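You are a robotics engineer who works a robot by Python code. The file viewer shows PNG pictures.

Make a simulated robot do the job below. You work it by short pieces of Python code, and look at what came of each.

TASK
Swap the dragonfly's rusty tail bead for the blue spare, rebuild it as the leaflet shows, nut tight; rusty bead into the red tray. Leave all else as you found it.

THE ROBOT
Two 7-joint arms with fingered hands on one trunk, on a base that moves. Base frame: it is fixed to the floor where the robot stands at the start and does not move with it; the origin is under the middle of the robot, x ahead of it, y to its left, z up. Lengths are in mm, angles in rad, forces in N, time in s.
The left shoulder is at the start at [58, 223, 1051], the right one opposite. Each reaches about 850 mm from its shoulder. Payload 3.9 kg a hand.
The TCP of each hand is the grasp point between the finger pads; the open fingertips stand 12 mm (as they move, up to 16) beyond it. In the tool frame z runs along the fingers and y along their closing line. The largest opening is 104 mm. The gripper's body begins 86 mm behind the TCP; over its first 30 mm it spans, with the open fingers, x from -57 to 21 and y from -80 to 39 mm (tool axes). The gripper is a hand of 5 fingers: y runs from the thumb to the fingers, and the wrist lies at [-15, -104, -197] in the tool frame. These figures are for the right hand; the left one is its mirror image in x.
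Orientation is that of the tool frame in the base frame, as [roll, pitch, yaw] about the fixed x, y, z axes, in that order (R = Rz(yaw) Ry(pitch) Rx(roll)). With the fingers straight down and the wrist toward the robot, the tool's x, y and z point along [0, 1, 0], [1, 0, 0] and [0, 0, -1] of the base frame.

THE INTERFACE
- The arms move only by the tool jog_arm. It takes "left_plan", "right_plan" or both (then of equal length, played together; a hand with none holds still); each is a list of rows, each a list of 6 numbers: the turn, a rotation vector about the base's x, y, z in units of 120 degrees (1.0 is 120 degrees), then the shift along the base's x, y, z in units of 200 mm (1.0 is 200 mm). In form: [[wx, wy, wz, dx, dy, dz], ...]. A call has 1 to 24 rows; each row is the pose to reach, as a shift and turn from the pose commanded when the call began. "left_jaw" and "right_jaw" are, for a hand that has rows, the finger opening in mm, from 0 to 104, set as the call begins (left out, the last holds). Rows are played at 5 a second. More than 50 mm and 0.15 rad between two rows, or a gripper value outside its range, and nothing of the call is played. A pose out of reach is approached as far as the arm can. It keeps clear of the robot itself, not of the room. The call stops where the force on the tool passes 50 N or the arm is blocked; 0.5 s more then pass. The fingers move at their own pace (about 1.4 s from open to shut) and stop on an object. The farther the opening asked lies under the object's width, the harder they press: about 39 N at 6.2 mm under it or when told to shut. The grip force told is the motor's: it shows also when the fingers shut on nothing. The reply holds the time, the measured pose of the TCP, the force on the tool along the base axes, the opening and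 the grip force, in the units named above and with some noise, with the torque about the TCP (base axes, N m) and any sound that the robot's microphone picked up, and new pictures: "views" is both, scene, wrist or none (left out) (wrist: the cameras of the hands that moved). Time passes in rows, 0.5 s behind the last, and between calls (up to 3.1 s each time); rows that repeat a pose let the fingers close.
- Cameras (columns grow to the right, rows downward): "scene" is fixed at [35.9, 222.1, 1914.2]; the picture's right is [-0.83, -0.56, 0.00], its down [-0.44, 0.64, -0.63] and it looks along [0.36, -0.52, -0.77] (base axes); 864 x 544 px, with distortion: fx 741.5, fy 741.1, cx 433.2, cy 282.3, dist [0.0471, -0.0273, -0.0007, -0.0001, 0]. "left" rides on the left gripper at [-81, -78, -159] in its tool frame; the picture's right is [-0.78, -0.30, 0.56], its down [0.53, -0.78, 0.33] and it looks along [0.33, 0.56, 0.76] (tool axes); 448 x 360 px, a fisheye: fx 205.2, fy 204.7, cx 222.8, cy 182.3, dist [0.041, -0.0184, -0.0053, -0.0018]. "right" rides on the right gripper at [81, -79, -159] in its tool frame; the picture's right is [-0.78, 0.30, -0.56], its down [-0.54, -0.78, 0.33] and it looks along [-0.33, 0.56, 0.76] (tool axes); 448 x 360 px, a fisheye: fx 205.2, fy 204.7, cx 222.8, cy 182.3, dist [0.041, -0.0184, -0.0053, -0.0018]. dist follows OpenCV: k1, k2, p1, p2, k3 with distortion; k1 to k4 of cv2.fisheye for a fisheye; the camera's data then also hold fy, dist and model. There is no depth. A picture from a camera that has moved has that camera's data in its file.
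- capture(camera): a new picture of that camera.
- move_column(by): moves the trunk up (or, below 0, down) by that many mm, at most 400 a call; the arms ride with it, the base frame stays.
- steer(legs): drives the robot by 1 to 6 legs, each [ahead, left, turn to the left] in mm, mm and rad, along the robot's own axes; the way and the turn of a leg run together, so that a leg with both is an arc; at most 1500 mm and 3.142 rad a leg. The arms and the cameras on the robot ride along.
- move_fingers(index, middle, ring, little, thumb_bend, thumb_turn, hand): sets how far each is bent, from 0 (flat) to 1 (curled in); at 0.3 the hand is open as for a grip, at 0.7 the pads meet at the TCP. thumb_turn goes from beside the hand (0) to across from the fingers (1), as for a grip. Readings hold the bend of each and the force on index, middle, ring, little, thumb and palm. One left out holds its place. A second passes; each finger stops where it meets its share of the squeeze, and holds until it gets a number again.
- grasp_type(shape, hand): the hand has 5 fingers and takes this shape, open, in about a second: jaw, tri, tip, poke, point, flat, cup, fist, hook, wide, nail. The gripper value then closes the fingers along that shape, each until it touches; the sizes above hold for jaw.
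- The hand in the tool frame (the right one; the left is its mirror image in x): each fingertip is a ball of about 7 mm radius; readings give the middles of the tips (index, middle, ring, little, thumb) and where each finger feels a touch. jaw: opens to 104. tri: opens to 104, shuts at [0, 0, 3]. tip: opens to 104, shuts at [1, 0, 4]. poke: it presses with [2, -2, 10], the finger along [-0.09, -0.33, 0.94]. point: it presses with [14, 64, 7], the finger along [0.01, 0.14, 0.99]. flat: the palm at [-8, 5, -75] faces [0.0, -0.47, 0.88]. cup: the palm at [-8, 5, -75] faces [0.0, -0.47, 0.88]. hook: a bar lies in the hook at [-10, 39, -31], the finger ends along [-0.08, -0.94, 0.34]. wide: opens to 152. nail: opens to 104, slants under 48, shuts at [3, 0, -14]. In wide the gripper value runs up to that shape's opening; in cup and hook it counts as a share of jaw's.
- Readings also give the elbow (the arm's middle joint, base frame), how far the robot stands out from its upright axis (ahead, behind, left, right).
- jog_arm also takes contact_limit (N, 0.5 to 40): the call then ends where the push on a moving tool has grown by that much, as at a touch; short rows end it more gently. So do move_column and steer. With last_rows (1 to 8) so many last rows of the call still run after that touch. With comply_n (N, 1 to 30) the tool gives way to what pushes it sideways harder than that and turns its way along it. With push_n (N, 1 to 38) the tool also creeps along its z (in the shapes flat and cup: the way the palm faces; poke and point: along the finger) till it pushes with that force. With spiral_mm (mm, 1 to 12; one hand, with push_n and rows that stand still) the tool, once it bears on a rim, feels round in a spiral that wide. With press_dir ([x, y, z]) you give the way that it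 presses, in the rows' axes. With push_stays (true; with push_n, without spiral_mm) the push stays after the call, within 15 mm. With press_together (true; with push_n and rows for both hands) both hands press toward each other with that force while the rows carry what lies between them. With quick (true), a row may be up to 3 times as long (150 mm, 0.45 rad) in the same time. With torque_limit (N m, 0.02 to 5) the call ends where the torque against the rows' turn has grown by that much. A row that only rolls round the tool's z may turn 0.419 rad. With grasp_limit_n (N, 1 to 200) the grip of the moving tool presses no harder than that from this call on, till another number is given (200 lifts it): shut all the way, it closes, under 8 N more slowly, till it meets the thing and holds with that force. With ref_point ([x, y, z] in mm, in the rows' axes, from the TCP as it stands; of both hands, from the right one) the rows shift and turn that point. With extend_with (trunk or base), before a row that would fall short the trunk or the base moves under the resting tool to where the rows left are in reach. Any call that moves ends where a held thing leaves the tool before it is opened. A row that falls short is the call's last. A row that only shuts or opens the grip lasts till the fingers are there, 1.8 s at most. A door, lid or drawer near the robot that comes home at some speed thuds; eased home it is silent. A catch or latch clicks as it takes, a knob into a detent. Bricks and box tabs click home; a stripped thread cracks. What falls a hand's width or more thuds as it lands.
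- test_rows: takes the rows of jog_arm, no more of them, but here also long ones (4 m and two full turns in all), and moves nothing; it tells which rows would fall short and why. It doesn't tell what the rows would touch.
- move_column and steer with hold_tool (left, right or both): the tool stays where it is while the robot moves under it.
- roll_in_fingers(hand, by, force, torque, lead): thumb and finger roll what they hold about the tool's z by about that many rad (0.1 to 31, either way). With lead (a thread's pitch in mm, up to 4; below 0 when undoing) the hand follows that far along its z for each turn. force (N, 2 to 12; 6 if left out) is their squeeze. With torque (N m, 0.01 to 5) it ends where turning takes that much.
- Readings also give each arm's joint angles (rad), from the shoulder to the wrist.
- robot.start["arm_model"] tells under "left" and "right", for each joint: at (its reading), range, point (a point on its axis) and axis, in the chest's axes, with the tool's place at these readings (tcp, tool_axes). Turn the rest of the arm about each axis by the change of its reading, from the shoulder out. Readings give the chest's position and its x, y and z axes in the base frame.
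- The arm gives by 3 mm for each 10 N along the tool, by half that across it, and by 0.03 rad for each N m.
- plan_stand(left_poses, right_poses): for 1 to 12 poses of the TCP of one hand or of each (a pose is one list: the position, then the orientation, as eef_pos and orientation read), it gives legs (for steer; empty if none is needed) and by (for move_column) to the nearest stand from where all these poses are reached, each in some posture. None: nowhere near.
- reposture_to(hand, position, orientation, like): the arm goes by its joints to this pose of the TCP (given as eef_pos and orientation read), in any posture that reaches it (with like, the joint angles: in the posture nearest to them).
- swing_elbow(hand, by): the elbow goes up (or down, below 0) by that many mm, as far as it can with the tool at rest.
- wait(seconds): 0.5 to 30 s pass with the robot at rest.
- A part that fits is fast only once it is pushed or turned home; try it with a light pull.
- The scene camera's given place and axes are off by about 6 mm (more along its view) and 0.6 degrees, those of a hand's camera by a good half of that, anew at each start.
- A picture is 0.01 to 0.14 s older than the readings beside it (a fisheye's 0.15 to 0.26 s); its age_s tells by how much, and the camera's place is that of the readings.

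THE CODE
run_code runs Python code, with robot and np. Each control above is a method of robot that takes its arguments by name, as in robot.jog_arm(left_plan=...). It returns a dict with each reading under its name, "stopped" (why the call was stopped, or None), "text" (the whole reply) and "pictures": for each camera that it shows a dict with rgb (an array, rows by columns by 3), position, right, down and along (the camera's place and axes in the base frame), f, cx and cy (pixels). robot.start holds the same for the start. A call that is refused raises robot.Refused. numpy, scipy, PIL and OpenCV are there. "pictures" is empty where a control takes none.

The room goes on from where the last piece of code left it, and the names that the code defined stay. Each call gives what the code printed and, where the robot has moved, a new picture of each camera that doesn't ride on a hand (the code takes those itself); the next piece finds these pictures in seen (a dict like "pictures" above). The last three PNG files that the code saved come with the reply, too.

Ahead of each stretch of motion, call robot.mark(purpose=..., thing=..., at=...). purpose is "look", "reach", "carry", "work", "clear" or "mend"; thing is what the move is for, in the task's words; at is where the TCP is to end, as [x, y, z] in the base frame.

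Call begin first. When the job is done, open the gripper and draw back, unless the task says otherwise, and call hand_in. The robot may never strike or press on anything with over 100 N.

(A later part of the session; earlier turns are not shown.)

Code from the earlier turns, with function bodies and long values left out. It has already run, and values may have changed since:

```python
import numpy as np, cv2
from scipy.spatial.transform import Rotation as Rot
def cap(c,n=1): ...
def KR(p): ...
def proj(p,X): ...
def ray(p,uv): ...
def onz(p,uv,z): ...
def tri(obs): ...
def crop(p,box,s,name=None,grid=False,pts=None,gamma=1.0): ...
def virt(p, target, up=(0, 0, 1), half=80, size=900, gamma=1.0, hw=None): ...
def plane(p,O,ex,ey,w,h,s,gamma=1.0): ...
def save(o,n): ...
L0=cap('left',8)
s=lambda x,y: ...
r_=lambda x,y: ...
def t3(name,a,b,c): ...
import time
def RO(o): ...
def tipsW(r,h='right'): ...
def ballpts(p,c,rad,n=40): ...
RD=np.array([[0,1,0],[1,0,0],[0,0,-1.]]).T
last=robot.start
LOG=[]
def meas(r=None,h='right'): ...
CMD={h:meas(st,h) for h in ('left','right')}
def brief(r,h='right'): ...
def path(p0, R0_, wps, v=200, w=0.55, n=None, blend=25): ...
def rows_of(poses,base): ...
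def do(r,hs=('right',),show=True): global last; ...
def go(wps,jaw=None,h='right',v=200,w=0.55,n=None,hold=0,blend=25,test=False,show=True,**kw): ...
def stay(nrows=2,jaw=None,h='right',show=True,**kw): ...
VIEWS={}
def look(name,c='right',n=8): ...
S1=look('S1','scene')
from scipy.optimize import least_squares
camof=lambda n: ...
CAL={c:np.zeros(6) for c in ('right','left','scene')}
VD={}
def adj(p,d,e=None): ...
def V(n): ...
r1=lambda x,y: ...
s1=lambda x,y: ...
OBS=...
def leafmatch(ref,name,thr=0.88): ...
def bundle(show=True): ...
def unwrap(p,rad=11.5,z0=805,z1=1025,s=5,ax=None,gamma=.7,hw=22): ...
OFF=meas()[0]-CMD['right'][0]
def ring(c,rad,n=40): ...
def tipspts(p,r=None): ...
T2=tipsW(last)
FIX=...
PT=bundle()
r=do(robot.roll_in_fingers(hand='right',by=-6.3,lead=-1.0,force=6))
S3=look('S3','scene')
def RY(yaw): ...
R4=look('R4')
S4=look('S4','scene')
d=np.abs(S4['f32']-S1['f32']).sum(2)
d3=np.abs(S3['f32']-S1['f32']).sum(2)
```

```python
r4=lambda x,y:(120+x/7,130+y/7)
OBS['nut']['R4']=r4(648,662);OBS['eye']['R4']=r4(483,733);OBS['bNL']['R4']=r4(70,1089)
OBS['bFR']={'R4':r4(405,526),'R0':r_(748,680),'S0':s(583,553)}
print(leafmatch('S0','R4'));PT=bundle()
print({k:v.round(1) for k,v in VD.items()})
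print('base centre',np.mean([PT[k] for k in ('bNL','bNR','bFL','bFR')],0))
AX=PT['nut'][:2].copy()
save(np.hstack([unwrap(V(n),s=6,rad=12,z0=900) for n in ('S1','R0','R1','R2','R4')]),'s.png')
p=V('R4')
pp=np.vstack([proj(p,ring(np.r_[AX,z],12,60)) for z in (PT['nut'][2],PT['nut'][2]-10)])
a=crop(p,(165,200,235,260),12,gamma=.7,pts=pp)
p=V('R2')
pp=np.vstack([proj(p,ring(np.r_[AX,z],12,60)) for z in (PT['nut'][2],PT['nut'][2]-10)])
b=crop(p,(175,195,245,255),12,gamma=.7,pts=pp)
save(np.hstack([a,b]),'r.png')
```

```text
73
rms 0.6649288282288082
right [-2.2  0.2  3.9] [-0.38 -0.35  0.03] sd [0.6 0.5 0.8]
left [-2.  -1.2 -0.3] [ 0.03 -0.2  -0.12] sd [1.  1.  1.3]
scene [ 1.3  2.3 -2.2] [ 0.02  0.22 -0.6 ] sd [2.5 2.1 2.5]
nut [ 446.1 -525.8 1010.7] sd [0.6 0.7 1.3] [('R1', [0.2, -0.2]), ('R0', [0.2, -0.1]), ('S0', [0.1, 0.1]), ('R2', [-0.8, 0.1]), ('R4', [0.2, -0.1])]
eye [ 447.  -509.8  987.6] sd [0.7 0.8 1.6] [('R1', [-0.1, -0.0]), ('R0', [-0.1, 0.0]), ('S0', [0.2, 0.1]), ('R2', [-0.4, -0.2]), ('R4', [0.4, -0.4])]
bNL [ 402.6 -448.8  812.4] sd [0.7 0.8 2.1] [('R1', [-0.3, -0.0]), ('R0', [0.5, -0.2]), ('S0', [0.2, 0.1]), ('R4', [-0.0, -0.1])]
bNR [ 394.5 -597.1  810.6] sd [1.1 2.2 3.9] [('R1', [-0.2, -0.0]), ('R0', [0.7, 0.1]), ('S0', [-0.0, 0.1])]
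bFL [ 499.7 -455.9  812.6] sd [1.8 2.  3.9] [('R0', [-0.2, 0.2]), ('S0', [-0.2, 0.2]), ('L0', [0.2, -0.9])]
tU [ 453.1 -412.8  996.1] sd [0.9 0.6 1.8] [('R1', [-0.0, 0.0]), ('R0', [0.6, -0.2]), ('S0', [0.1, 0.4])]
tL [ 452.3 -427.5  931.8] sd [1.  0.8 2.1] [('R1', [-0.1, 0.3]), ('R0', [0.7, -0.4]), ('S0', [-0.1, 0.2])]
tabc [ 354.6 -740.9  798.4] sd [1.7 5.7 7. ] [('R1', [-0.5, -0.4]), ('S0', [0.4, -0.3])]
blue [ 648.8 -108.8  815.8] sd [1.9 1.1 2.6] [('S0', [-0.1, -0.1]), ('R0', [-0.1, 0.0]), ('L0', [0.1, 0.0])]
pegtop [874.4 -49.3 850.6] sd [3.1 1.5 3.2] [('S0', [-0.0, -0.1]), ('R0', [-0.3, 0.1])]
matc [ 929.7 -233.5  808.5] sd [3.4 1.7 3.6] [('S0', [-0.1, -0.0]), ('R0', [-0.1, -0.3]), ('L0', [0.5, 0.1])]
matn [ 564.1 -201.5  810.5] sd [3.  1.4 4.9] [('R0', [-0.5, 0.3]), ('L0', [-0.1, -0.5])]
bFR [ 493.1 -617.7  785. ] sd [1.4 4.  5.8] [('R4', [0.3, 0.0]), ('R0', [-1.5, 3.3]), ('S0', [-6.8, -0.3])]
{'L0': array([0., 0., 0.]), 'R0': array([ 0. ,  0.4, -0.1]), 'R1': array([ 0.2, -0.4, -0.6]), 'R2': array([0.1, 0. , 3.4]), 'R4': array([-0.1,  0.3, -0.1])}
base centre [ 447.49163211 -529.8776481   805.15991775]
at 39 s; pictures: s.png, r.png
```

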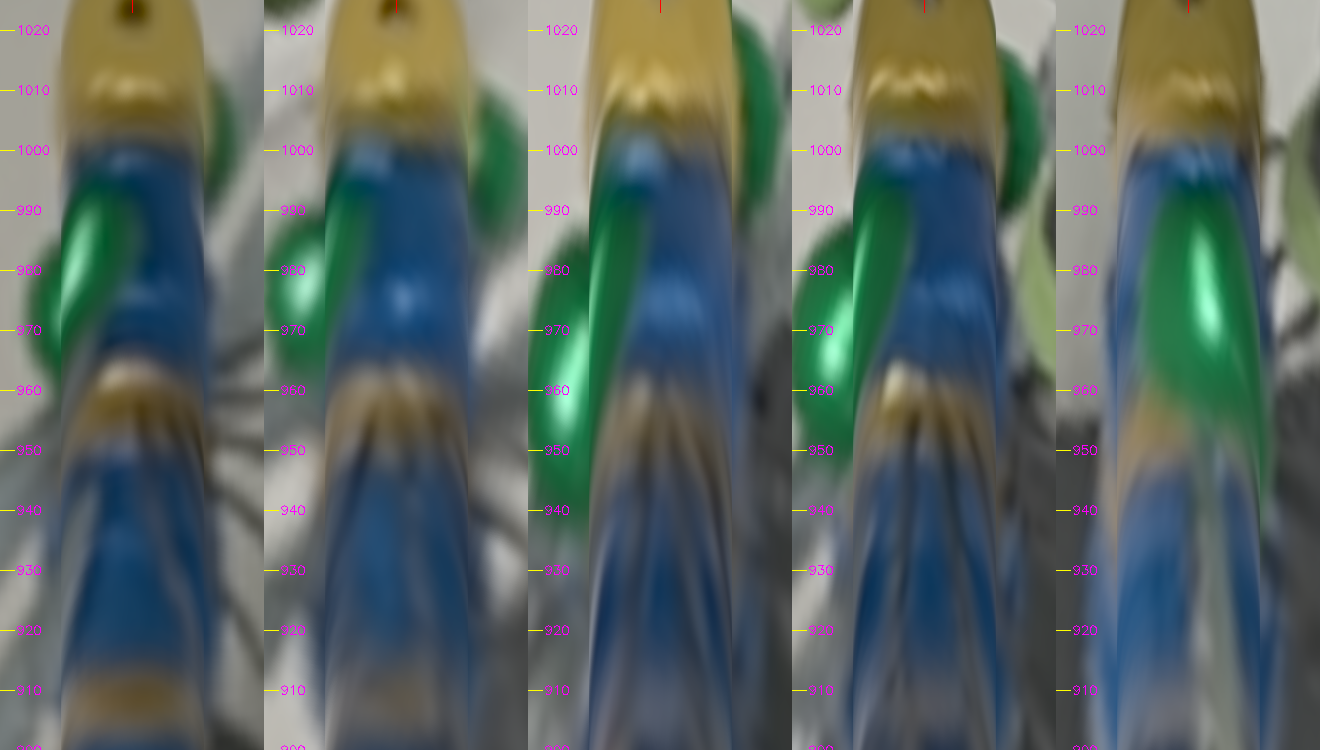

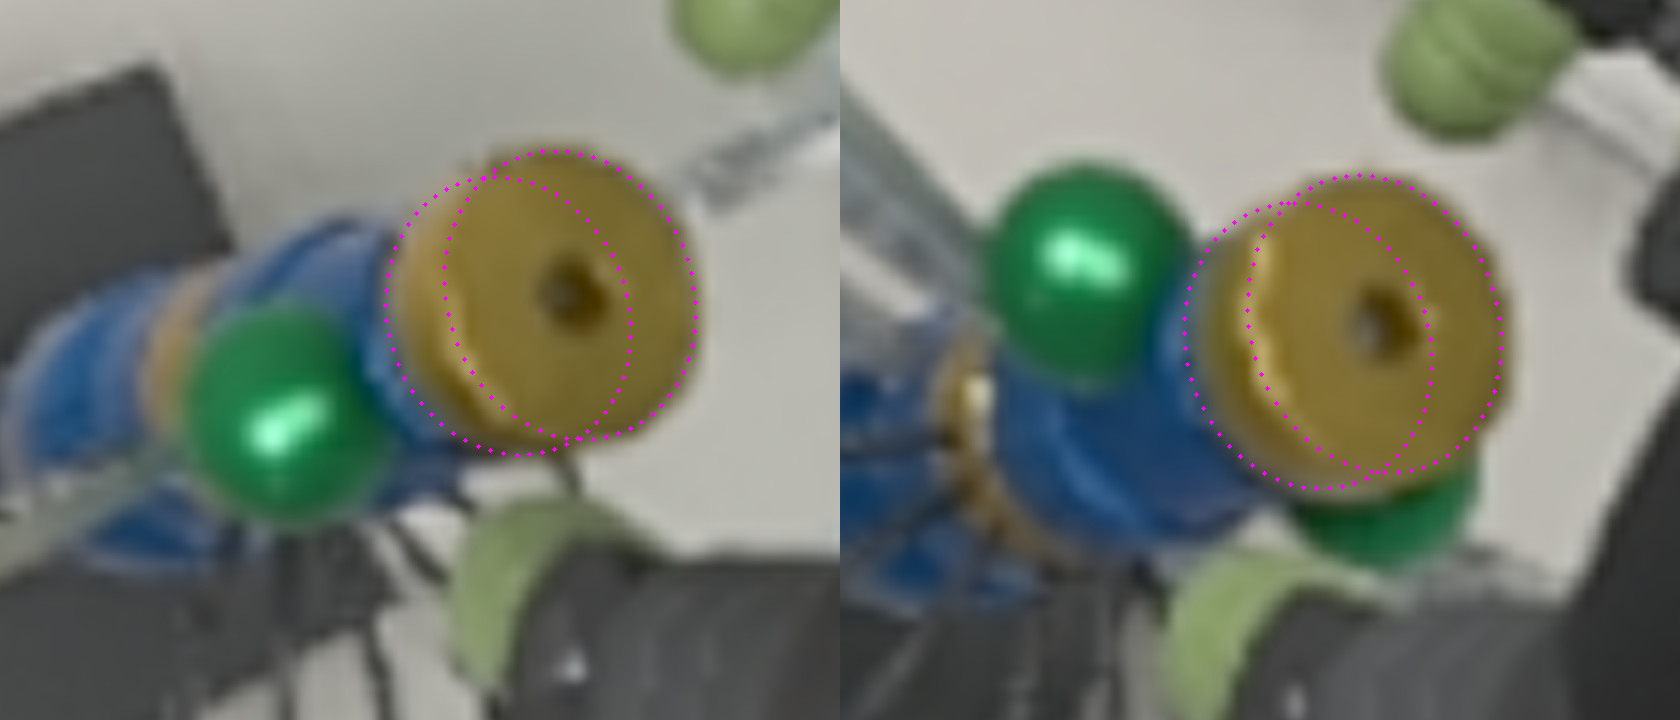

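```python
R4b=cap('right',8)
print(R4b['position'],R4['position'],R4b['age_s'],R4['age_s'])
fl=cv2.calcOpticalFlowFarneback(cv2.cvtColor(R4['rgb'],cv2.COLOR_RGB2GRAY),cv2.cvtColor(R4b['rgb'],cv2.COLOR_RGB2GRAY),None,.5,2,15,5,7,1.5,0)
for nm,uv in [('nut',r4(648,662)),('eye',r4(483,733)),('idx',r4(745,495)),('bNL',r4(70,1089)),('leaf',r4(400,30))]: print(nm,fl[int(uv[1]),int(uv[0])])
del OBS['bFR']['S0']
PT=bundle();print({k:v.round(1) for k,v in VD.items()})
for v in ('R0','R1','R2','R4'):
    e=np.array([proj(V(v),PT[n])[0]-OBS[n][v] for n in OBS if v in OBS[n] and n.startswith('lf')]);print(v,len(e),e.mean(0).round(2),e.std(0).round(2))
    p=VIEWS[v];pos,R=meas(p['reading'])
    print((R.T@(p['position']-pos)).round(2))
```

```text
[ 464.8 -414.7 1183.1] [ 464.8 -414.7 1183.1] 0.174 0.174
nut [-0.0043503  -0.00505536]
eye [-0.00155524 -0.0061775 ]
idx [-0.00029018 -0.01051543]
bNL [-0.00138005  0.00459506]
leaf [0.0019111  0.00486394]
rms 0.44092686007625437
right [-2.2  0.3  4. ] [-0.39 -0.34  0.03] sd [0.6 0.5 0.8]
left [-2.  -1.2 -0.3] [ 0.04 -0.2  -0.12] sd [1.  1.  1.4]
scene [ 1.1  2.  -2.4] [ 0.04  0.21 -0.59] sd [2.5 2.1 2.5]
nut [ 446.1 -525.9 1010.6] sd [0.6 0.7 1.3] [('R1', [0.2, -0.2]), ('R0', [0.2, -0.1]), ('S0', [0.1, 0.1]), ('R2', [-0.8, 0.1]), ('R4', [0.2, -0.1])]
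eye [ 447.  -509.9  987.6] sd [0.7 0.8 1.6] [('R1', [-0.1, -0.0]), ('R0', [-0.1, 0.0]), ('S0', [0.2, 0.1]), ('R2', [-0.4, -0.2]), ('R4', [0.4, -0.4])]
bNL [ 402.6 -448.8  812.3] sd [0.7 0.8 2.1] [('R1', [-0.3, -0.0]), ('R0', [0.5, -0.1]), ('S0', [0.2, 0.1]), ('R4', [-0.0, -0.1])]
bNR [ 394.5 -597.2  810.5] sd [1.1 2.2 3.9] [('R1', [-0.2, -0.0]), ('R0', [0.7, 0.1]), ('S0', [-0.1, 0.1])]
bFL [ 499.7 -455.9  812.6] sd [1.8 2.1 3.9] [('R0', [-0.2, 0.2]), ('S0', [-0.2, 0.2]), ('L0', [0.2, -0.9])]
tU [ 453.1 -412.8  996. ] sd [0.9 0.6 1.8] [('R1', [-0.0, -0.0]), ('R0', [0.6, -0.2]), ('S0', [0.1, 0.5])]
tL [ 452.3 -427.5  931.8] sd [1.  0.8 2.1] [('R1', [-0.1, 0.3]), ('R0', [0.7, -0.3]), ('S0', [-0.1, 0.2])]
tabc [ 354.6 -741.2  798. ] sd [1.7 5.6 6.9] [('R1', [-0.5, -0.4]), ('S0', [0.3, -0.3])]
blue [ 648.8 -108.7  815.7] sd [1.9 1.1 2.6] [('S0', [-0.1, -0.1]), ('R0', [-0.2, 0.0]), ('L0', [0.1, 0.0])]
pegtop [874.4 -49.2 850.5] sd [3.1 1.5 3.2] [('S0', [-0.0, -0.1]), ('R0', [-0.3, 0.1])]
matc [ 929.7 -233.5  808.4] sd [3.4 1.7 3.6] [('S0', [-0.1, -0.0]), ('R0', [-0.1, -0.3]), ('L0', [0.5, 0.1])]
matn [ 564.1 -201.5  810.4] sd [3.  1.4 4.9] [('R0', [-0.5, 0.3]), ('L0', [-0.1, -0.5])]
bFR [ 491.8 -605.   809.8] sd [1.4 2.4 4.7] [('R4', [0.2, -0.1]), ('R0', [-0.4, -0.1])]
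{'L0': array([0., 0., 0.]), 'R0': array([ 0.1,  0.4, -0.1]), 'R1': array([ 0.1, -0.4, -0.5]), 'R2': array([0.1, 0. , 3.4]), 'R4': array([-0.1,  0.3, -0.1])}
R0 64 [-0.04  0.  ] [0.22 0.06]
[  80.97  -79.72 -158.75]
R1 66 [0.01 0.01] [0.05 0.05]
[  81.44  -78.51 -158.68]
R2 69 [ 0.03 -0.  ] [0.06 0.06]
[  80.84  -78.71 -158.38]
R4 73 [-0.01  0.01] [0.07 0.08]
[  80.11  -78.48 -159.98]
at 39 s; pictures: none, as the robot has not moved
```

```python
AX=np.array([446.1,-525.85])
_go=go
def go(wps,sync=True,**kw):
    r=_go(wps,**kw)
    return r
CMD['right']=meas()
robot.mark(purpose='reach',thing='nut',at=[446,-526,1009])
go([(np.r_[AX,1018],RY(1.1)),(np.r_[AX,1009.0],RD)],jaw=36,v=60,w=.9,hold=3)
R5=look('R5')
crop(V('R5'),(170,170,260,270),8,'r0.png',gamma=.8,pts=np.vstack([tipspts(V('R5')),proj(V('R5'),ring(PT['nut'],12))]))
print(last.get('right_mean force'))
```

```text
Traceback (most recent call last):
  File "code15", line 9, in <module>
    go([(np.r_[AX,1018],RY(1.1)),(np.r_[AX,1009.0],RD)],jaw=36,v=60,w=.9,hold=3)
    ~~^^^^^^^^^^^^^^^^^^^^^^^^^^^^^^^^^^^^^^^^^^^^^^^^^^^^^^^^^^^^^^^^^^^^^^^^^^
  File "code15", line 5, in go
    r=_go(wps,**kw)
  File "code6", line 56, in go
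    r=robot.jog_arm(**a,**kw)
Refused: row 3 steps farther than a row can; nothing moved
at 39 s; pictures: scene
```

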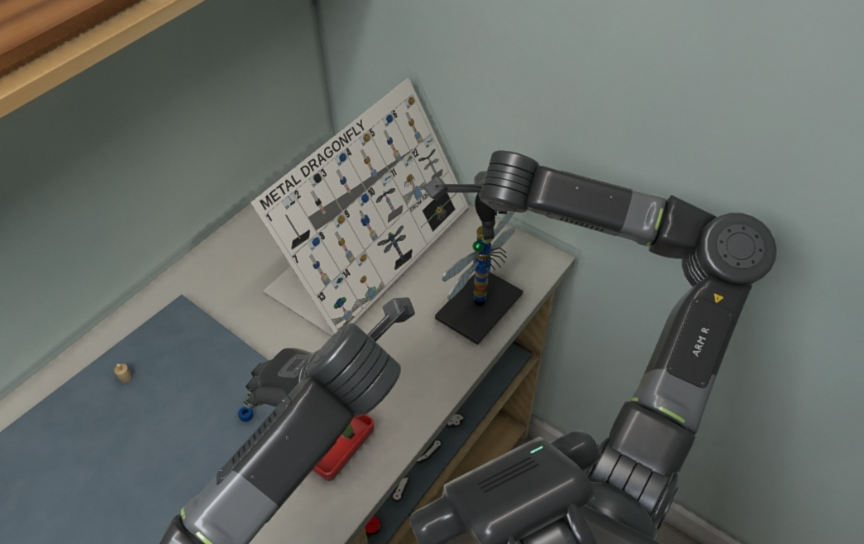

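```python
go=_go
go([(np.r_[AX,1018],RY(1.1)),(np.r_[AX,1009.0],RD)],jaw=36,v=60,w=.65,hold=3)
R5=look('R5')
crop(V('R5'),(170,170,260,270),8,'r0.png',gamma=.8,pts=np.vstack([tipspts(V('R5')),proj(V('R5'),ring(PT['nut'],12))]))
print(last.get('right_mean force'))
```

```text
t=41.8 stop=None pos=[ 446.7 -527.  1009.2] ori=[-3.14, -0.001, 1.574] F=[-0.2, -0.5, -0.2] M=[-0.02, 0.0, 0.0] gap=33.9 grip=0.1 ff=[0.0, 0.1, 0.0, 0.0, 0.0, 0.0]
   tips [0.7, 24.6, 3.2] [0.1, -24.7, 3.1] cmd [ 446.1 -525.8 1009. ] q [0.44, 1.581, 0.227, 1.674, 1.567, -1.424, 0.101]
   >> right joints allow a turn about the tool's z of: [2.967, -1.745]
[-0.04, 0.02, -0.46]
at 42 s; pictures: scene, r0.png
```

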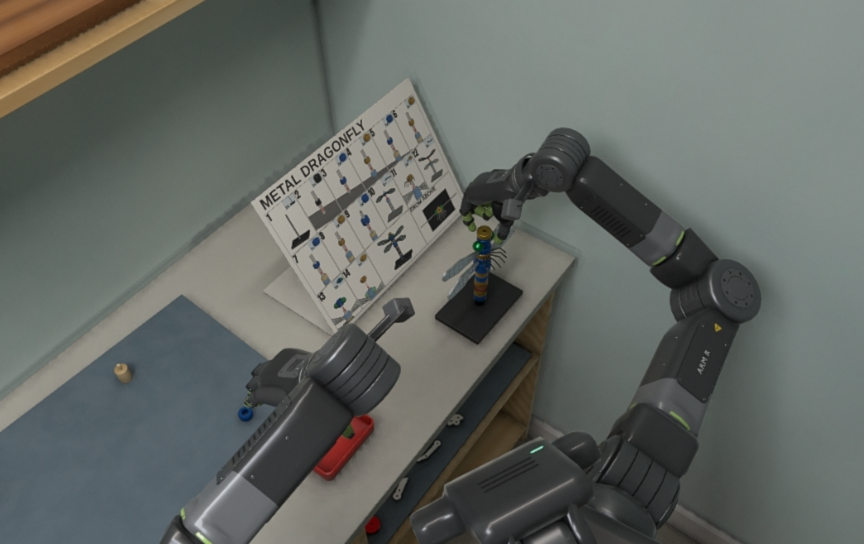

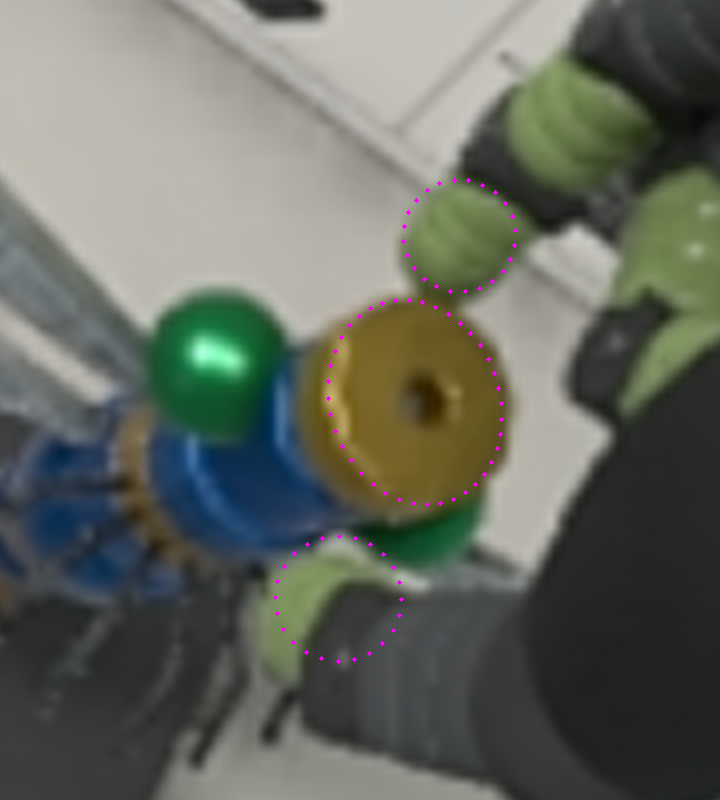

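```python
CMD['right']=(np.array([446.6,-526.8,1009.3]),RD)
robot.mark(purpose='work',thing='nut',at=[446,-526,1009])
r=go([(np.r_[AX,1009.2],RD)],jaw=0,n=2,hold=5,grasp_limit_n=6)
print(r.get('right_touch'),r.get('right_mean force'))
R6=look('R6')
crop(V('R6'),(170,170,260,270),8,'r0.png',gamma=.8,pts=np.vstack([tipspts(V('R6')),proj(V('R6'),ring(PT['nut'],12))]))
```

```text
t=44.2 stop=None pos=[ 445.3 -525.7 1008.1] ori=[-3.14, -0.001, 1.576] F=[1.7, 1.1, 0.7] M=[0.0, -0.04, 0.03] gap=19.9 grip=5.2 ff=[7.0, 0.0, 0.1, 0.1, 4.9, 0.1]
   tips [0.0, 18.8, 4.7] [-0.2, -16.9, 2.5] cmd [ 446.1 -525.8 1009.2] q [0.443, 1.574, 0.23, 1.677, 1.56, -1.433, 0.103]
   >> right joints allow a turn about the tool's z of: [2.967, -1.745]
[[-2.4, 14.2, 4.6], None, None, None, [0.7, -11.3, 3.6]] [1.99, 0.12, 0.18]
at 44 s; pictures: scene, r0.png
```

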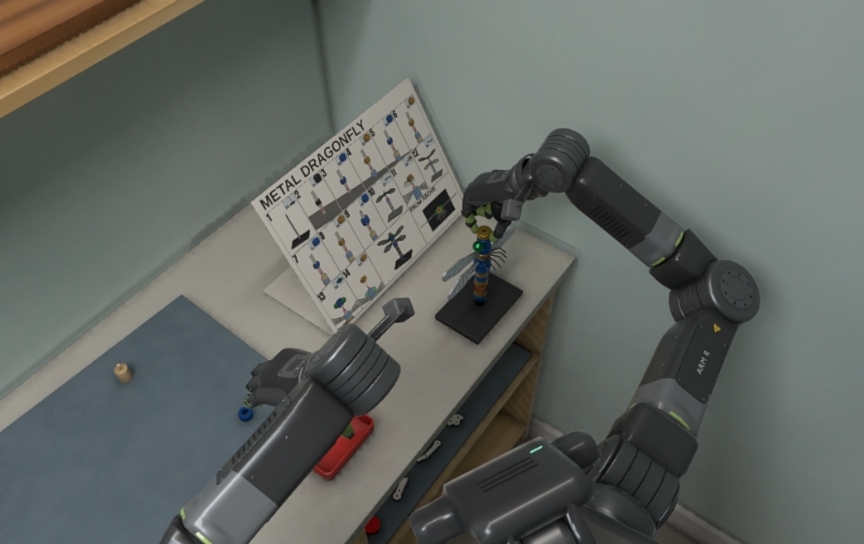

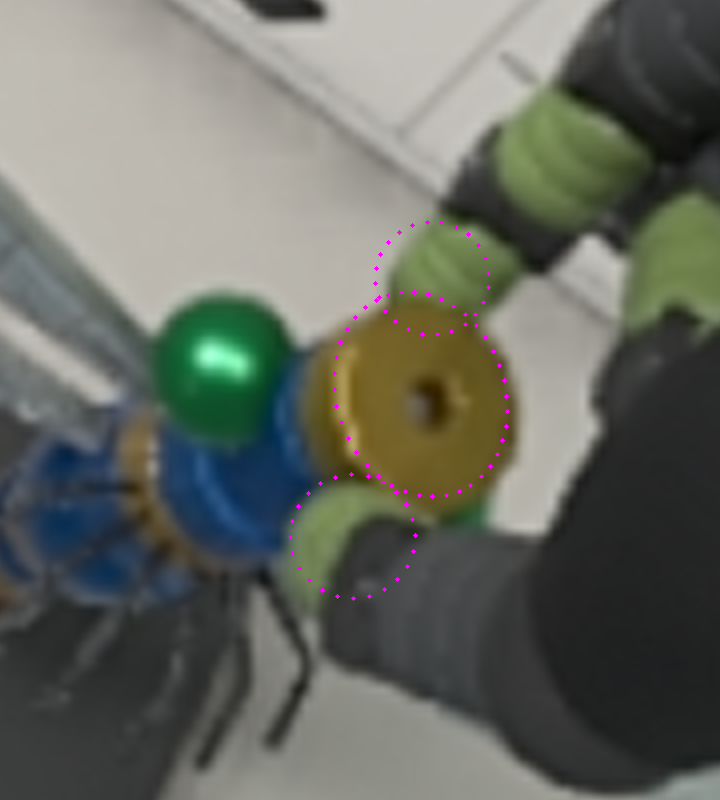

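```python
r=do(robot.roll_in_fingers(hand='right',by=-6.3,lead=-1.0,force=6))
print(r.get('right_touch'),r.get('right_mean force'))
R7=look('R7');S7=look('S7','scene')
crop(V('R7'),(170,170,260,270),8,'r0.png',gamma=.8,pts=np.vstack([tipspts(V('R7')),proj(V('R7'),ring(PT['nut'],12))]))
crop(V('S7'),(425,190,545,350),6,'s.png',gamma=.8)
```

```text
t=104.0 stop=the grip shut on nothing pos=[ 461.3 -543.8 1021.5] ori=[3.11, 0.022, 2.081] F=[-0.3, -0.5, 1.5] M=[0.0, 0.02, -0.01] gap=6.7 grip=3.8 ff=[0.8, 0.1, 0.1, 0.0, 0.9, 0.0]
   tips [1.8, 11.9, 3.2] [1.1, -2.4, 1.7] cmd [ 446.1 -525.8 1009.2] q [0.073, 1.813, 0.326, 1.335, 2.159, -1.293, -0.679]
   >> fingers rolled: -6.301
   >> strokes: 8
   >> stopped: the grip shut on nothing
[[3.0, 11.8, 10.0], None, None, None, [2.1, -2.3, 9.7]] None
at 104 s; pictures: scene, r0.png, s.png
```

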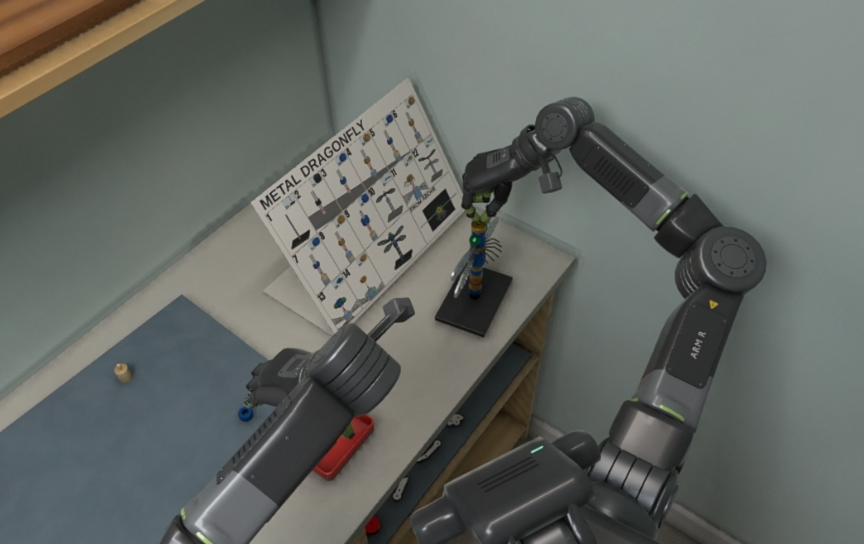

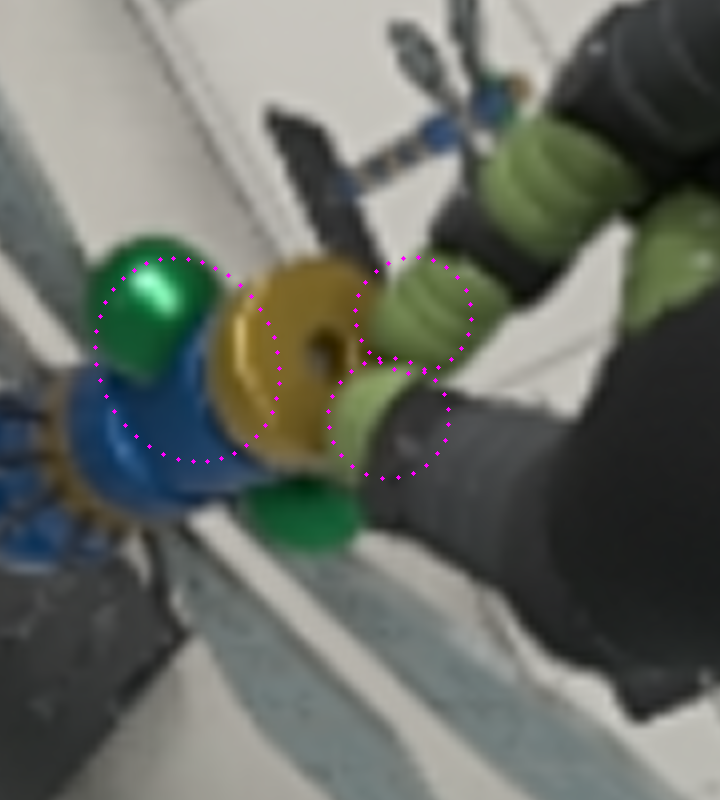

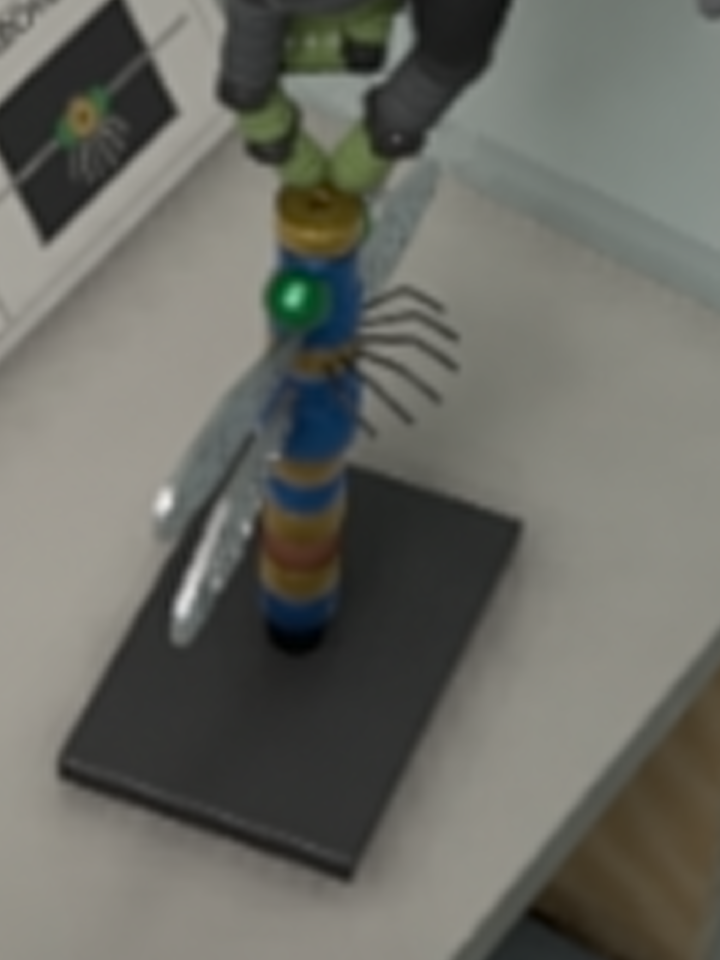

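```python
sx=lambda x,y:(425+x/6,190+y/6)
p=V('S7')
NL,NR,FL=[onz(p,sx(*q),812.3) for q in [(352,864),(523,522),(58,762)]]
print(NL,NR,FL,'centre',(NR+FL)/2,'yaw',np.degrees(np.arctan2(*(NL-NR)[[1,0]]))-90)
nt=onz(p,sx(319,205),1011);print('nut',nt,onz(V('R7'),(170+326/8,170+350/8),1011),tri([(p,sx(319,205)),(V('R7'),(170+326/8,170+350/8))]))
for nm,q,z in [('tU',(160,520),996),('tL',(180,630),931.8),('eye',(297,298),987.6)]:
    X=onz(p,sx(*q),z);print(nm,X.round(1),np.degrees(np.arctan2(*(X-nt)[[1,0]]))-90)
print('before: base',np.degrees(np.arctan2(*(PT['bNL']-PT['bNR'])[[1,0]]))-90,[np.degrees(np.arctan2(*(PT[k]-PT['nut'])[[1,0]]))-90 for k in ('tU','tL','eye')])
print(last['text'][-900:])
save(np.hstack([plane(V(n),(560,-400,812.3),(0,-1,0),(-1,0,0),270,220,3,.8) for n in ('S1','S7')]),'t.png')
```

```text
[ 402.55744676 -470.35258066  812.3       ] [ 427.15156274 -615.76576026  812.3       ] [ 498.22432925 -453.10365871  812.3       ] centre [ 462.687946   -534.43470949  812.3       ] yaw 9.599738604659976
nut [ 461.94096663 -533.18702847 1011.        ] [ 462.70712971 -534.52789212 1011.        ] (array([ 462.99242596, -534.53290538, 1009.82085587]), [array([-0.1, -0.2]), array([-0.5,  0.1])])
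tU [ 443.1 -422.7  996. ] 9.68909503986697
tL [ 445.  -437.2  931.8] 10.000989461237367
eye [ 459.1 -518.5  987.6] 10.947064095437526
before: base -3.1509226899679135 [np.float64(-3.535512794465987), np.float64(-3.6080287820765733), np.float64(-3.127917837543194)]
os: [461.3, -543.8, 1021.5]
right_orientation: [3.11, 0.022, 2.081]
right_ft_force: [-0.3, -0.5, 1.5]
right_moment: [0.0, 0.02, -0.01]
right_finger_gap: 6.7
right_gripper_force: 3.8
right_shape: tip
right_bend: [0.66, 0.98, 1.0, 1.0, 0.7, 1.0]
right_finger forces: [0.8, 0.1, 0.1, 0.0, 0.9, 0.0]
right_fingertips: [[1.8, 11.9, 3.2], [-8.4, -3.3, -55.7], [-25.0, -6.1, -61.6], [-36.6, -7.0, -67.5], [1.1, -2.4, 1.7]]
right_touch: [[3.0, 11.8, 10.0], -, -, -, [2.1, -2.3, 9.7]]
right_joint angles: [0.073, 1.813, 0.326, 1.335, 2.159, -1.293, -0.679]
right_elbow: [84.5, -537.9, 1134.4]
trunk travel left (down, up): [-175.0, 216.0]
robot x, y, heading: [5.2, -0.7, 0.0]
stands out: [509.0, 424.0, 285.0, 661.0]
chest position: [19.7, -2.7, 1056.9]
chest axes: [[0.9858, 0.0004, -0.1677], [0.0, 1.0, 0.0027], [0.1677, -0.0027, 0.9858]]
fingers rolled: -6.301
strokes: 8
stopped: the grip shut on nothing
at 104 s; pictures: t.png
```

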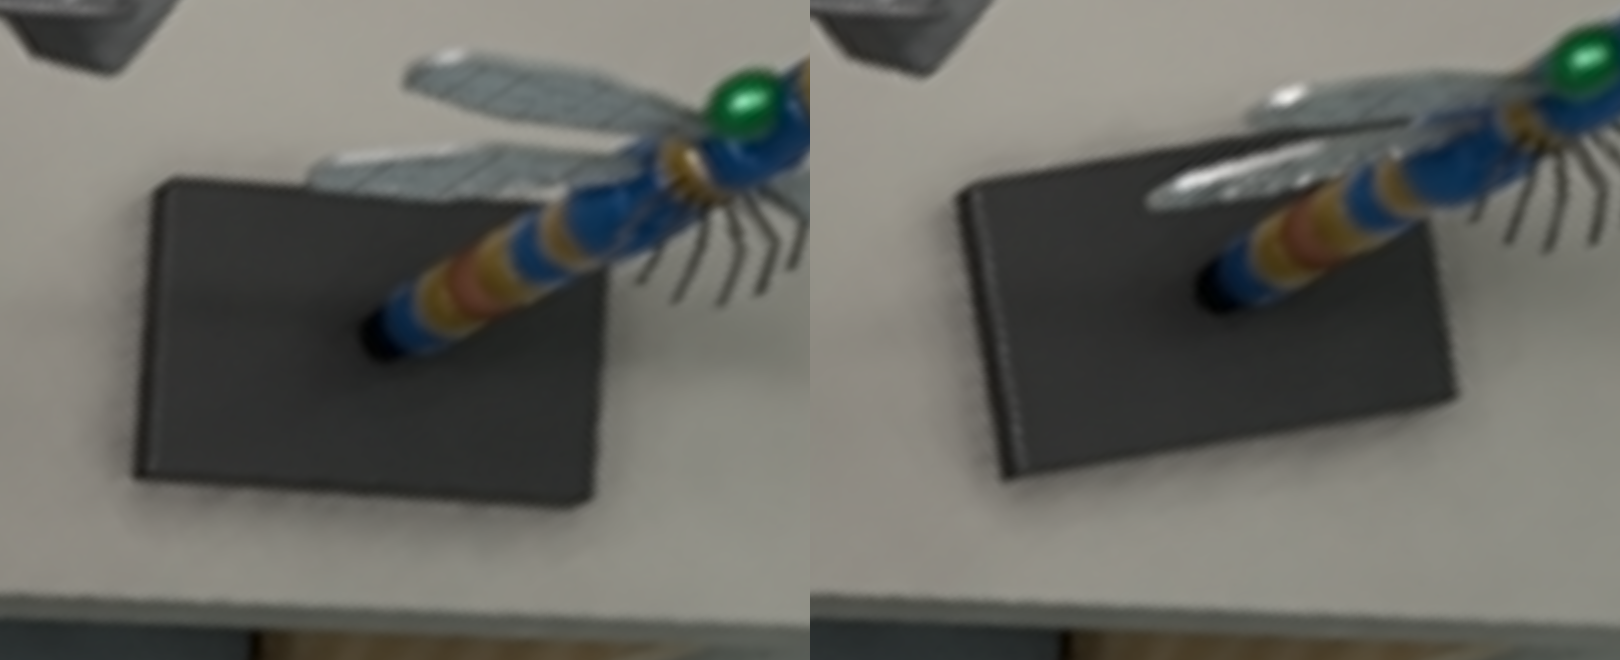

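```python
AX=np.array([462.9,-534.6])
CMD['right']=meas()
robot.mark(purpose='mend',thing='nut',at=[463,-535,1009])
go([((461.8,-541,1026),RY(1.95)),(np.r_[AX,1025],RY(1.3)),(np.r_[AX,1022],RY(1.0))],jaw=38,v=60,w=.65,hold=3)
R8=look('R8');S8=look('S8','scene')
LF=[n for n in PT if n.startswith('lf')]
def localize(name,show=True):
    # camera shift at the picture's time, from the leaflet's print
    keep={k:dict(v) for k,v in OBS.items()}
    k=leafmatch('S0',name)
    pr=[(PT[n],OBS[n][name]) for n in LF if name in OBS[n]]
    OBS.clear();OBS.update(keep)
    if len(pr)<8: print('few',len(pr));return
    X=np.array([a for a,b in pr]);U=np.array([b for a,b in pr])
    f=lambda e:(proj(adj(VIEWS[name],CAL['right'],e),X)-U).ravel()
    so=least_squares(f,np.zeros(3),loss='soft_l1',f_scale=.2)
    VD[name]=so.x
    if show: print(name,len(pr),'shift',so.x.round(2),'rms',np.sqrt(np.mean(so.fun**2)).round(2))
for n in ('R5','R6','R7','R8'): localize(n)
crop(V('R8'),(170,180,260,270),10,'r0.png',gamma=.8,pts=np.vstack([tipspts(V('R8')),proj(V('R8'),ring(np.r_[AX,1010.6],12.3)),proj(V('R8'),[np.r_[AX,1010.6]])]))
```

```text
t=106.8 stop=None pos=[ 462.1 -534.8 1021.8] ori=[3.142, 0.001, 1.007] F=[0.0, 0.5, 0.5] M=[-0.01, 0.01, -0.04] gap=37.0 grip=0.1 ff=[0.0, 0.0, 0.1, 0.0, 0.0, 0.1]
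   tips [-0.3, 25.6, 4.0] [-0.6, -26.9, 3.4] cmd [ 462.9 -534.6 1022. ] q [0.265, 2.025, 0.033, 1.724, 1.59, -1.15, 0.801]
   >> right joints allow a turn about the tool's z of: [2.269, -2.094]
R5 69 shift [-0.7   0.88  0.93] rms 0.06
R6 69 shift [0.16 2.21 1.86] rms 0.08
R7 45 shift [-0.73  0.98  0.8 ] rms 0.06
R8 83 shift [-1.2   2.34  0.43] rms 0.21
at 107 s; pictures: scene, r0.png
```

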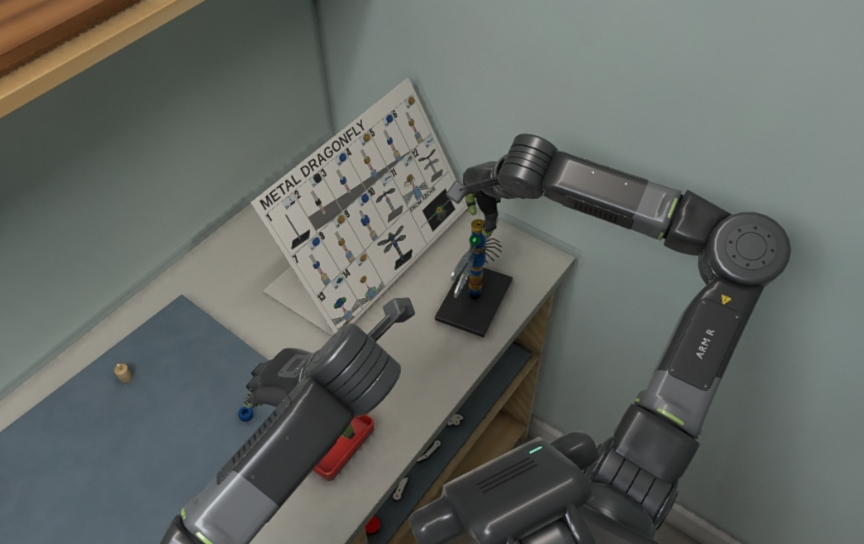

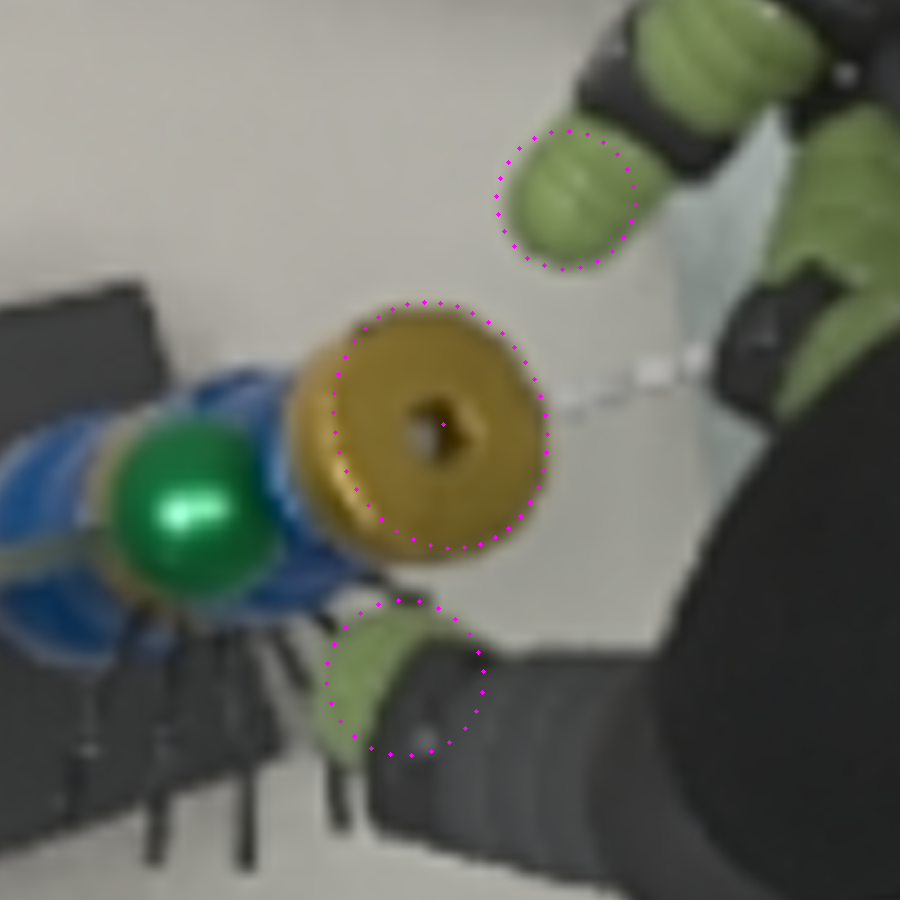

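```python
print(np.array([r['left_eef_pos'] for r in LOG]))
print(cap('left')['position'],L0['position'])
names=['R0','R1','R2','R3','R4','R5','R6','R7','R8']
Rc=[];ct=[]
for n in names:
    p=VIEWS[n];pos,R=meas(p['reading']);Rcam=np.array([p['right'],p['down'],p['along']])
    Rc.append(Rcam@R);ct.append(R.T@(p['position']-pos))
Rm=Rot.from_matrix(Rc).mean();RCT=Rm.as_matrix();CT=np.mean(ct,0)
print(CT,np.std(ct,0));print((Rot.from_matrix(Rc)*Rm.inv()).as_rotvec().round(4))
def campose(p):
    Rcam=np.array([p['right'],p['down'],p['along']]);R=Rcam.T@RCT
    return p['position']-R@CT,R
for n in names:
    p=VIEWS[n];a,R=campose(p);print(n,a.round(1),p['reading']['right_eef_pos'],Rot.from_matrix(R).as_euler('xyz').round(4),p['age_s'])
print(np.array([r['chest position'] for r in LOG]))
```

```text
[[ 430.5  -72.2 1099.5]
 [ 430.8  -72.3 1099.4]
 [ 430.7  -72.4 1099.4]
 [ 430.2  -72.7 1099.5]
 [ 431.6  -72.8 1100.3]
 [ 431.6  -72.6 1100.3]
 [ 431.7  -72.6 1100.3]
 [ 431.6  -72.9 1100.2]
 [ 431.4  -72.8 1100.3]]
[ 351.6 -155.5 1256.6] [ 351.6 -155.1 1256.8]
[  80.85521634  -79.13224386 -158.9694246 ] [0.56780102 0.89283574 0.65913711]
[[-0.0003 -0.0008  0.0012]
 [-0.0007 -0.0006  0.0006]
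 [-0.0004  0.0004  0.001 ]
 [-0.0011 -0.0019 -0.0009]
 [ 0.0014  0.0009 -0.0008]
 [-0.0001  0.0017 -0.0004]
 [ 0.002  -0.0008 -0.001 ]
 [-0.0009  0.0008  0.0014]
 [ 0.      0.0004 -0.001 ]]
R0 [ 330.5 -451.6 1122. ] [331.0, -451.6, 1122.1] [-3.1402e+00 -2.9000e-03  1.5708e+00] 0.192
R1 [ 443.8 -528.4 1062.8] [443.0, -528.9, 1063.0] [-3.1397e+00  1.6000e-03  1.5727e+00] 0.175
R2 [ 445.3 -524.5 1012. ] [444.8, -524.5, 1012.6] [-3.1388e+00  1.1000e-03  1.5731e+00] 0.164
R3 [ 448.7 -529.3 1020.2] [448.7, -530.4, 1021.0] [3.1348 0.0236 0.6273] 0.192
R4 [ 446.6 -527.1 1024.7] [447.0, -526.4, 1023.8] [ 3.1333e+00 -1.7000e-03  6.2590e-01] 0.174
R5 [ 445.8 -526.1 1008.9] [446.7, -527.0, 1009.2] [-3.1393e+00 -2.5000e-03  1.5743e+00] 0.165
R6 [ 445.  -526.3 1007.9] [445.3, -525.7, 1008.1] [-3.1392e+00 -3.0000e-04  1.5738e+00] 0.18
R7 [ 460.8 -544.3 1021.6] [461.3, -543.8, 1021.5] [3.1102 0.022  2.0828] 0.174
R8 [ 463.1 -536.3 1022.9] [462.1, -534.8, 1021.8] [-3.1413e+00  2.0000e-04  1.0064e+00] 0.172
[[  19.2   -1.9 1056.6]
 [  19.5   -2.1 1056.6]
 [  19.5   -2.2 1056.5]
 [  19.1   -1.1 1056.7]
 [  19.8   -2.4 1056.9]
 [  19.7   -2.5 1057. ]
 [  20.1   -2.4 1056.9]
 [  19.7   -2.7 1056.9]
 [  20.3   -2.6 1055.8]]
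at 107 s; pictures: none, as the robot has not moved
```

```python
def avgpose(p):
    a,Ra=campose(p);b,Rb=meas(p['reading'])
    return (a+b)/2,Rot.from_matrix([Ra,Rb]).mean().as_matrix()
def camfrom(p,pose,cal=None):
    cal=CAL['right'] if cal is None else cal
    q=dict(p);pos,R=pose
    Rcam=RCT@R.T
    q['position']=pos+R@CT;q['right'],q['down'],q['along']=Rcam
    return adj(q,cal)
POSE={}
_V=V
def V(n):
    if n[0]=='R': return camfrom(VIEWS[n],POSE.get(n) or avgpose(VIEWS[n]))
    return adj(VIEWS[n],CAL[camof(n)])
for n in ('R5','R6','R7','R8'): print(n,leafmatch('S0',n))
# fingertip observations in the tool frame
ft=lambda n,i:np.array(VIEWS[n]['reading']['right_fingertips'][i])
FT=[(ft('R0',0),(215+170/10,150+225/10),1.5),(ft('R0',2),(215+410/10,150+378/10),1.5),
    (ft('R1',0),(120+648/6,130+404/6),1.),(ft('R2',0),(170+683/12,170+358/12),.8),(ft('R2',4),(170+480/12,170+950/12),1.2),
    (ft('R8',0),(170+572/10,180+202/10),.7),(ft('R8',4),(170+395/10,180+688/10),1.2),(ft('R7',0),(170+425/8,170+315/8),.9),(ft('R5',0),(170+460/8,170+240/8),.9)]
FIXS=[f for f in FIX if f[0][0]!='R']
STALE={'R1':2.5,'R2':4,'R4':2.5}
def bundle2(show=True):
    names=[n for n in OBS if len(OBS[n])>1];vs=sorted({v for o in OBS.values() for v in o if v[0]=='R'})
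    X0=np.array([PT[n] if n in PT else tri([(V(v),uv) for v,uv in OBS[n].items()])[0] for n in names])
    cs=['right','left','scene'];P0={v:avgpose(VIEWS[v]) for v in vs};byv={}
    for i,n in enumerate(names):
        for v,uv in OBS[n].items(): byv.setdefault(v,[]).append((i,uv,.25 if n.startswith('lf') else .5))
    byv={v:(np.array([a[0] for a in l]),np.array([a[1] for a in l]),np.array([a[2] for a in l])[:,None]) for v,l in byv.items()}
    k0=18+6*len(vs)
    def poses(x): return {v:(P0[v][0]+x[18+6*i:21+6*i],Rot.from_rotvec(x[21+6*i:24+6*i]).as_matrix()@P0[v][1]) for i,v in enumerate(vs)}
    def f(x):
        cal={c:x[6*i:6*i+6] for i,c in enumerate(cs)};X=x[k0:].reshape(-1,3);res=[];ps=poses(x)
        for v,(ii,U,sg) in byv.items():
            p=camfrom(VIEWS[v],ps[v],cal['right']) if v[0]=='R' else adj(VIEWS[v],cal[camof(v)])
            res.append(((proj(p,X[ii])-U)/sg).ravel())
        for v,Xw,uv,sg in FIXS: res.append((proj(adj(VIEWS[v],cal[camof(v)]),Xw)[0]-uv)/sg)
        pt=camfrom(VIEWS['R0'],(np.zeros(3),np.eye(3)),cal['right'])
        for Xt,uv,sg in FT: res.append((proj(pt,Xt)[0]-uv)/sg)
        for c in cs: res.append(cal[c]/((1 if c=='scene' else .55)*np.array([4,4,6,.007,.007,.007])))
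        for i,v in enumerate(vs): res.append(x[18+6*i:24+6*i]/(STALE.get(v,1)*np.array([.5]*3+[.001]*3)))
        return np.concatenate(res)
    x0=np.r_[np.concatenate([CAL[c] for c in cs]),np.zeros(6*len(vs)),X0.ravel()]
    so=least_squares(f,x0,loss='soft_l1',x_scale='jac',max_nfev=30);x=so.x
    for i,c in enumerate(cs): CAL[c]=x[6*i:6*i+6].copy()
    POSE.update(poses(x));X=x[k0:].reshape(-1,3);sd=np.sqrt(np.diag(np.linalg.inv(so.jac.T@so.jac)))
    PT.update(dict(zip(names,X)))
    if show:
        print('rms',np.sqrt(np.mean(so.fun**2)))
        for i,c in enumerate(cs): print(c,CAL[c][:3].round(1),np.degrees(CAL[c][3:]).round(2),'sd',sd[6*i:6*i+3].round(1))
        for i,v in enumerate(vs): print(v,POSE[v][0].round(1),x[18+6*i:21+6*i].round(1),(x[21+6*i:24+6*i]*1e3).round(1))
        for i,n in enumerate(names):
            if not n.startswith('lf'): print(n,X[i].round(1),'sd',sd[k0+3*i:][:3].round(1))
        pt=camfrom(VIEWS['R0'],(np.zeros(3),np.eye(3)))
        print([np.round(proj(pt,Xt)[0]-uv,1).tolist() for Xt,uv,sg in FT])
OBS['nut2']={'R7':(170+326/8,170+350/8),'R8':(170+437/10,180+431/10),'S0':sx(319,205)}
t=time.time();bundle2();print(time.time()-t)
```

```text
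R5 69
R6 69
R7 45
R8 83
rms 0.3542102786164639
right [-2.  -1.   3.6] [-0.18 -0.24  0.01] sd [0.5 0.5 0.8]
left [-2.2 -1.4  0.1] [ 0.1  -0.21 -0.15] sd [0.9 0.9 1.2]
scene [-1.4  0.3 -5.4] [ 0.12  0.11 -0.55] sd [2.5 2.1 2.4]
R0 [ 331.2 -452.  1122. ] [ 0.4 -0.4 -0. ] [-1.4  0.1  0.8]
R1 [ 444.8 -529.9 1061.4] [ 1.4 -1.2 -1.5] [-1.1 -0.5 -0. ]
R2 [ 445.7 -525.2 1014.2] [ 0.7 -0.7  1.9] [-1.4 -1.7 -0.9]
R4 [ 447.1 -527.5 1024. ] [ 0.3 -0.7 -0.2] [-2.9  3.1 -0.5]
R5 [ 445.7 -526.4 1009. ] [-0.6  0.1 -0.1] [-0.2  0.2  0.4]
R6 [ 445.7 -525.7 1008.6] [0.5 0.3 0.5] [ 1.1 -0.7 -0. ]
R7 [ 460.8 -544.3 1021.5] [-0.2 -0.2 -0. ] [ 0.1  0.1 -0.4]
R8 [ 462.4 -535.2 1022.3] [-0.2  0.4 -0.1] [ 1.2 -0.2 -0.7]
nut [ 447.1 -526.7 1009.5] sd [0.6 0.8 1.3]
eye [ 447.9 -510.5  986.4] sd [0.7 0.8 1.5]
bNL [ 402.8 -449.3  810.8] sd [0.8 0.9 2.2]
bNR [ 394.5 -598.2  808.9] sd [1.2 2.2 3.9]
bFL [ 500.4 -456.6  810.4] sd [1.8 2.1 3.9]
tU [ 454.1 -413.3  995.2] sd [0.9 0.7 1.8]
tL [ 453.1 -428.   930.5] sd [1.  0.8 2.1]
tabc [ 354.2 -742.1  797.2] sd [1.7 5.6 6.9]
blue [ 650.2 -108.2  813.3] sd [1.9 1.1 2.6]
pegtop [877.4 -48.8 847.1] sd [3.  1.5 3.2]
matc [ 932.5 -233.8  804.9] sd [3.5 1.8 3.9]
matn [ 565.  -201.2  808.2] sd [3.1 1.4 5. ]
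bFR [ 492.  -606.3  808. ] sd [1.4 2.5 4.8]
nut2 [ 463.  -534.  1010.5] sd [0.7 0.7 1.3]
[[-0.4, -0.5], [-0.0, -0.4], [0.0, 0.1], [0.2, -0.5], [0.9, -0.8], [-0.1, 0.0], [1.4, -0.4], [-1.3, 1.1], [-1.0, 0.3]]
26.16251826286316
at 107 s; pictures: none, as the robot has not moved
```

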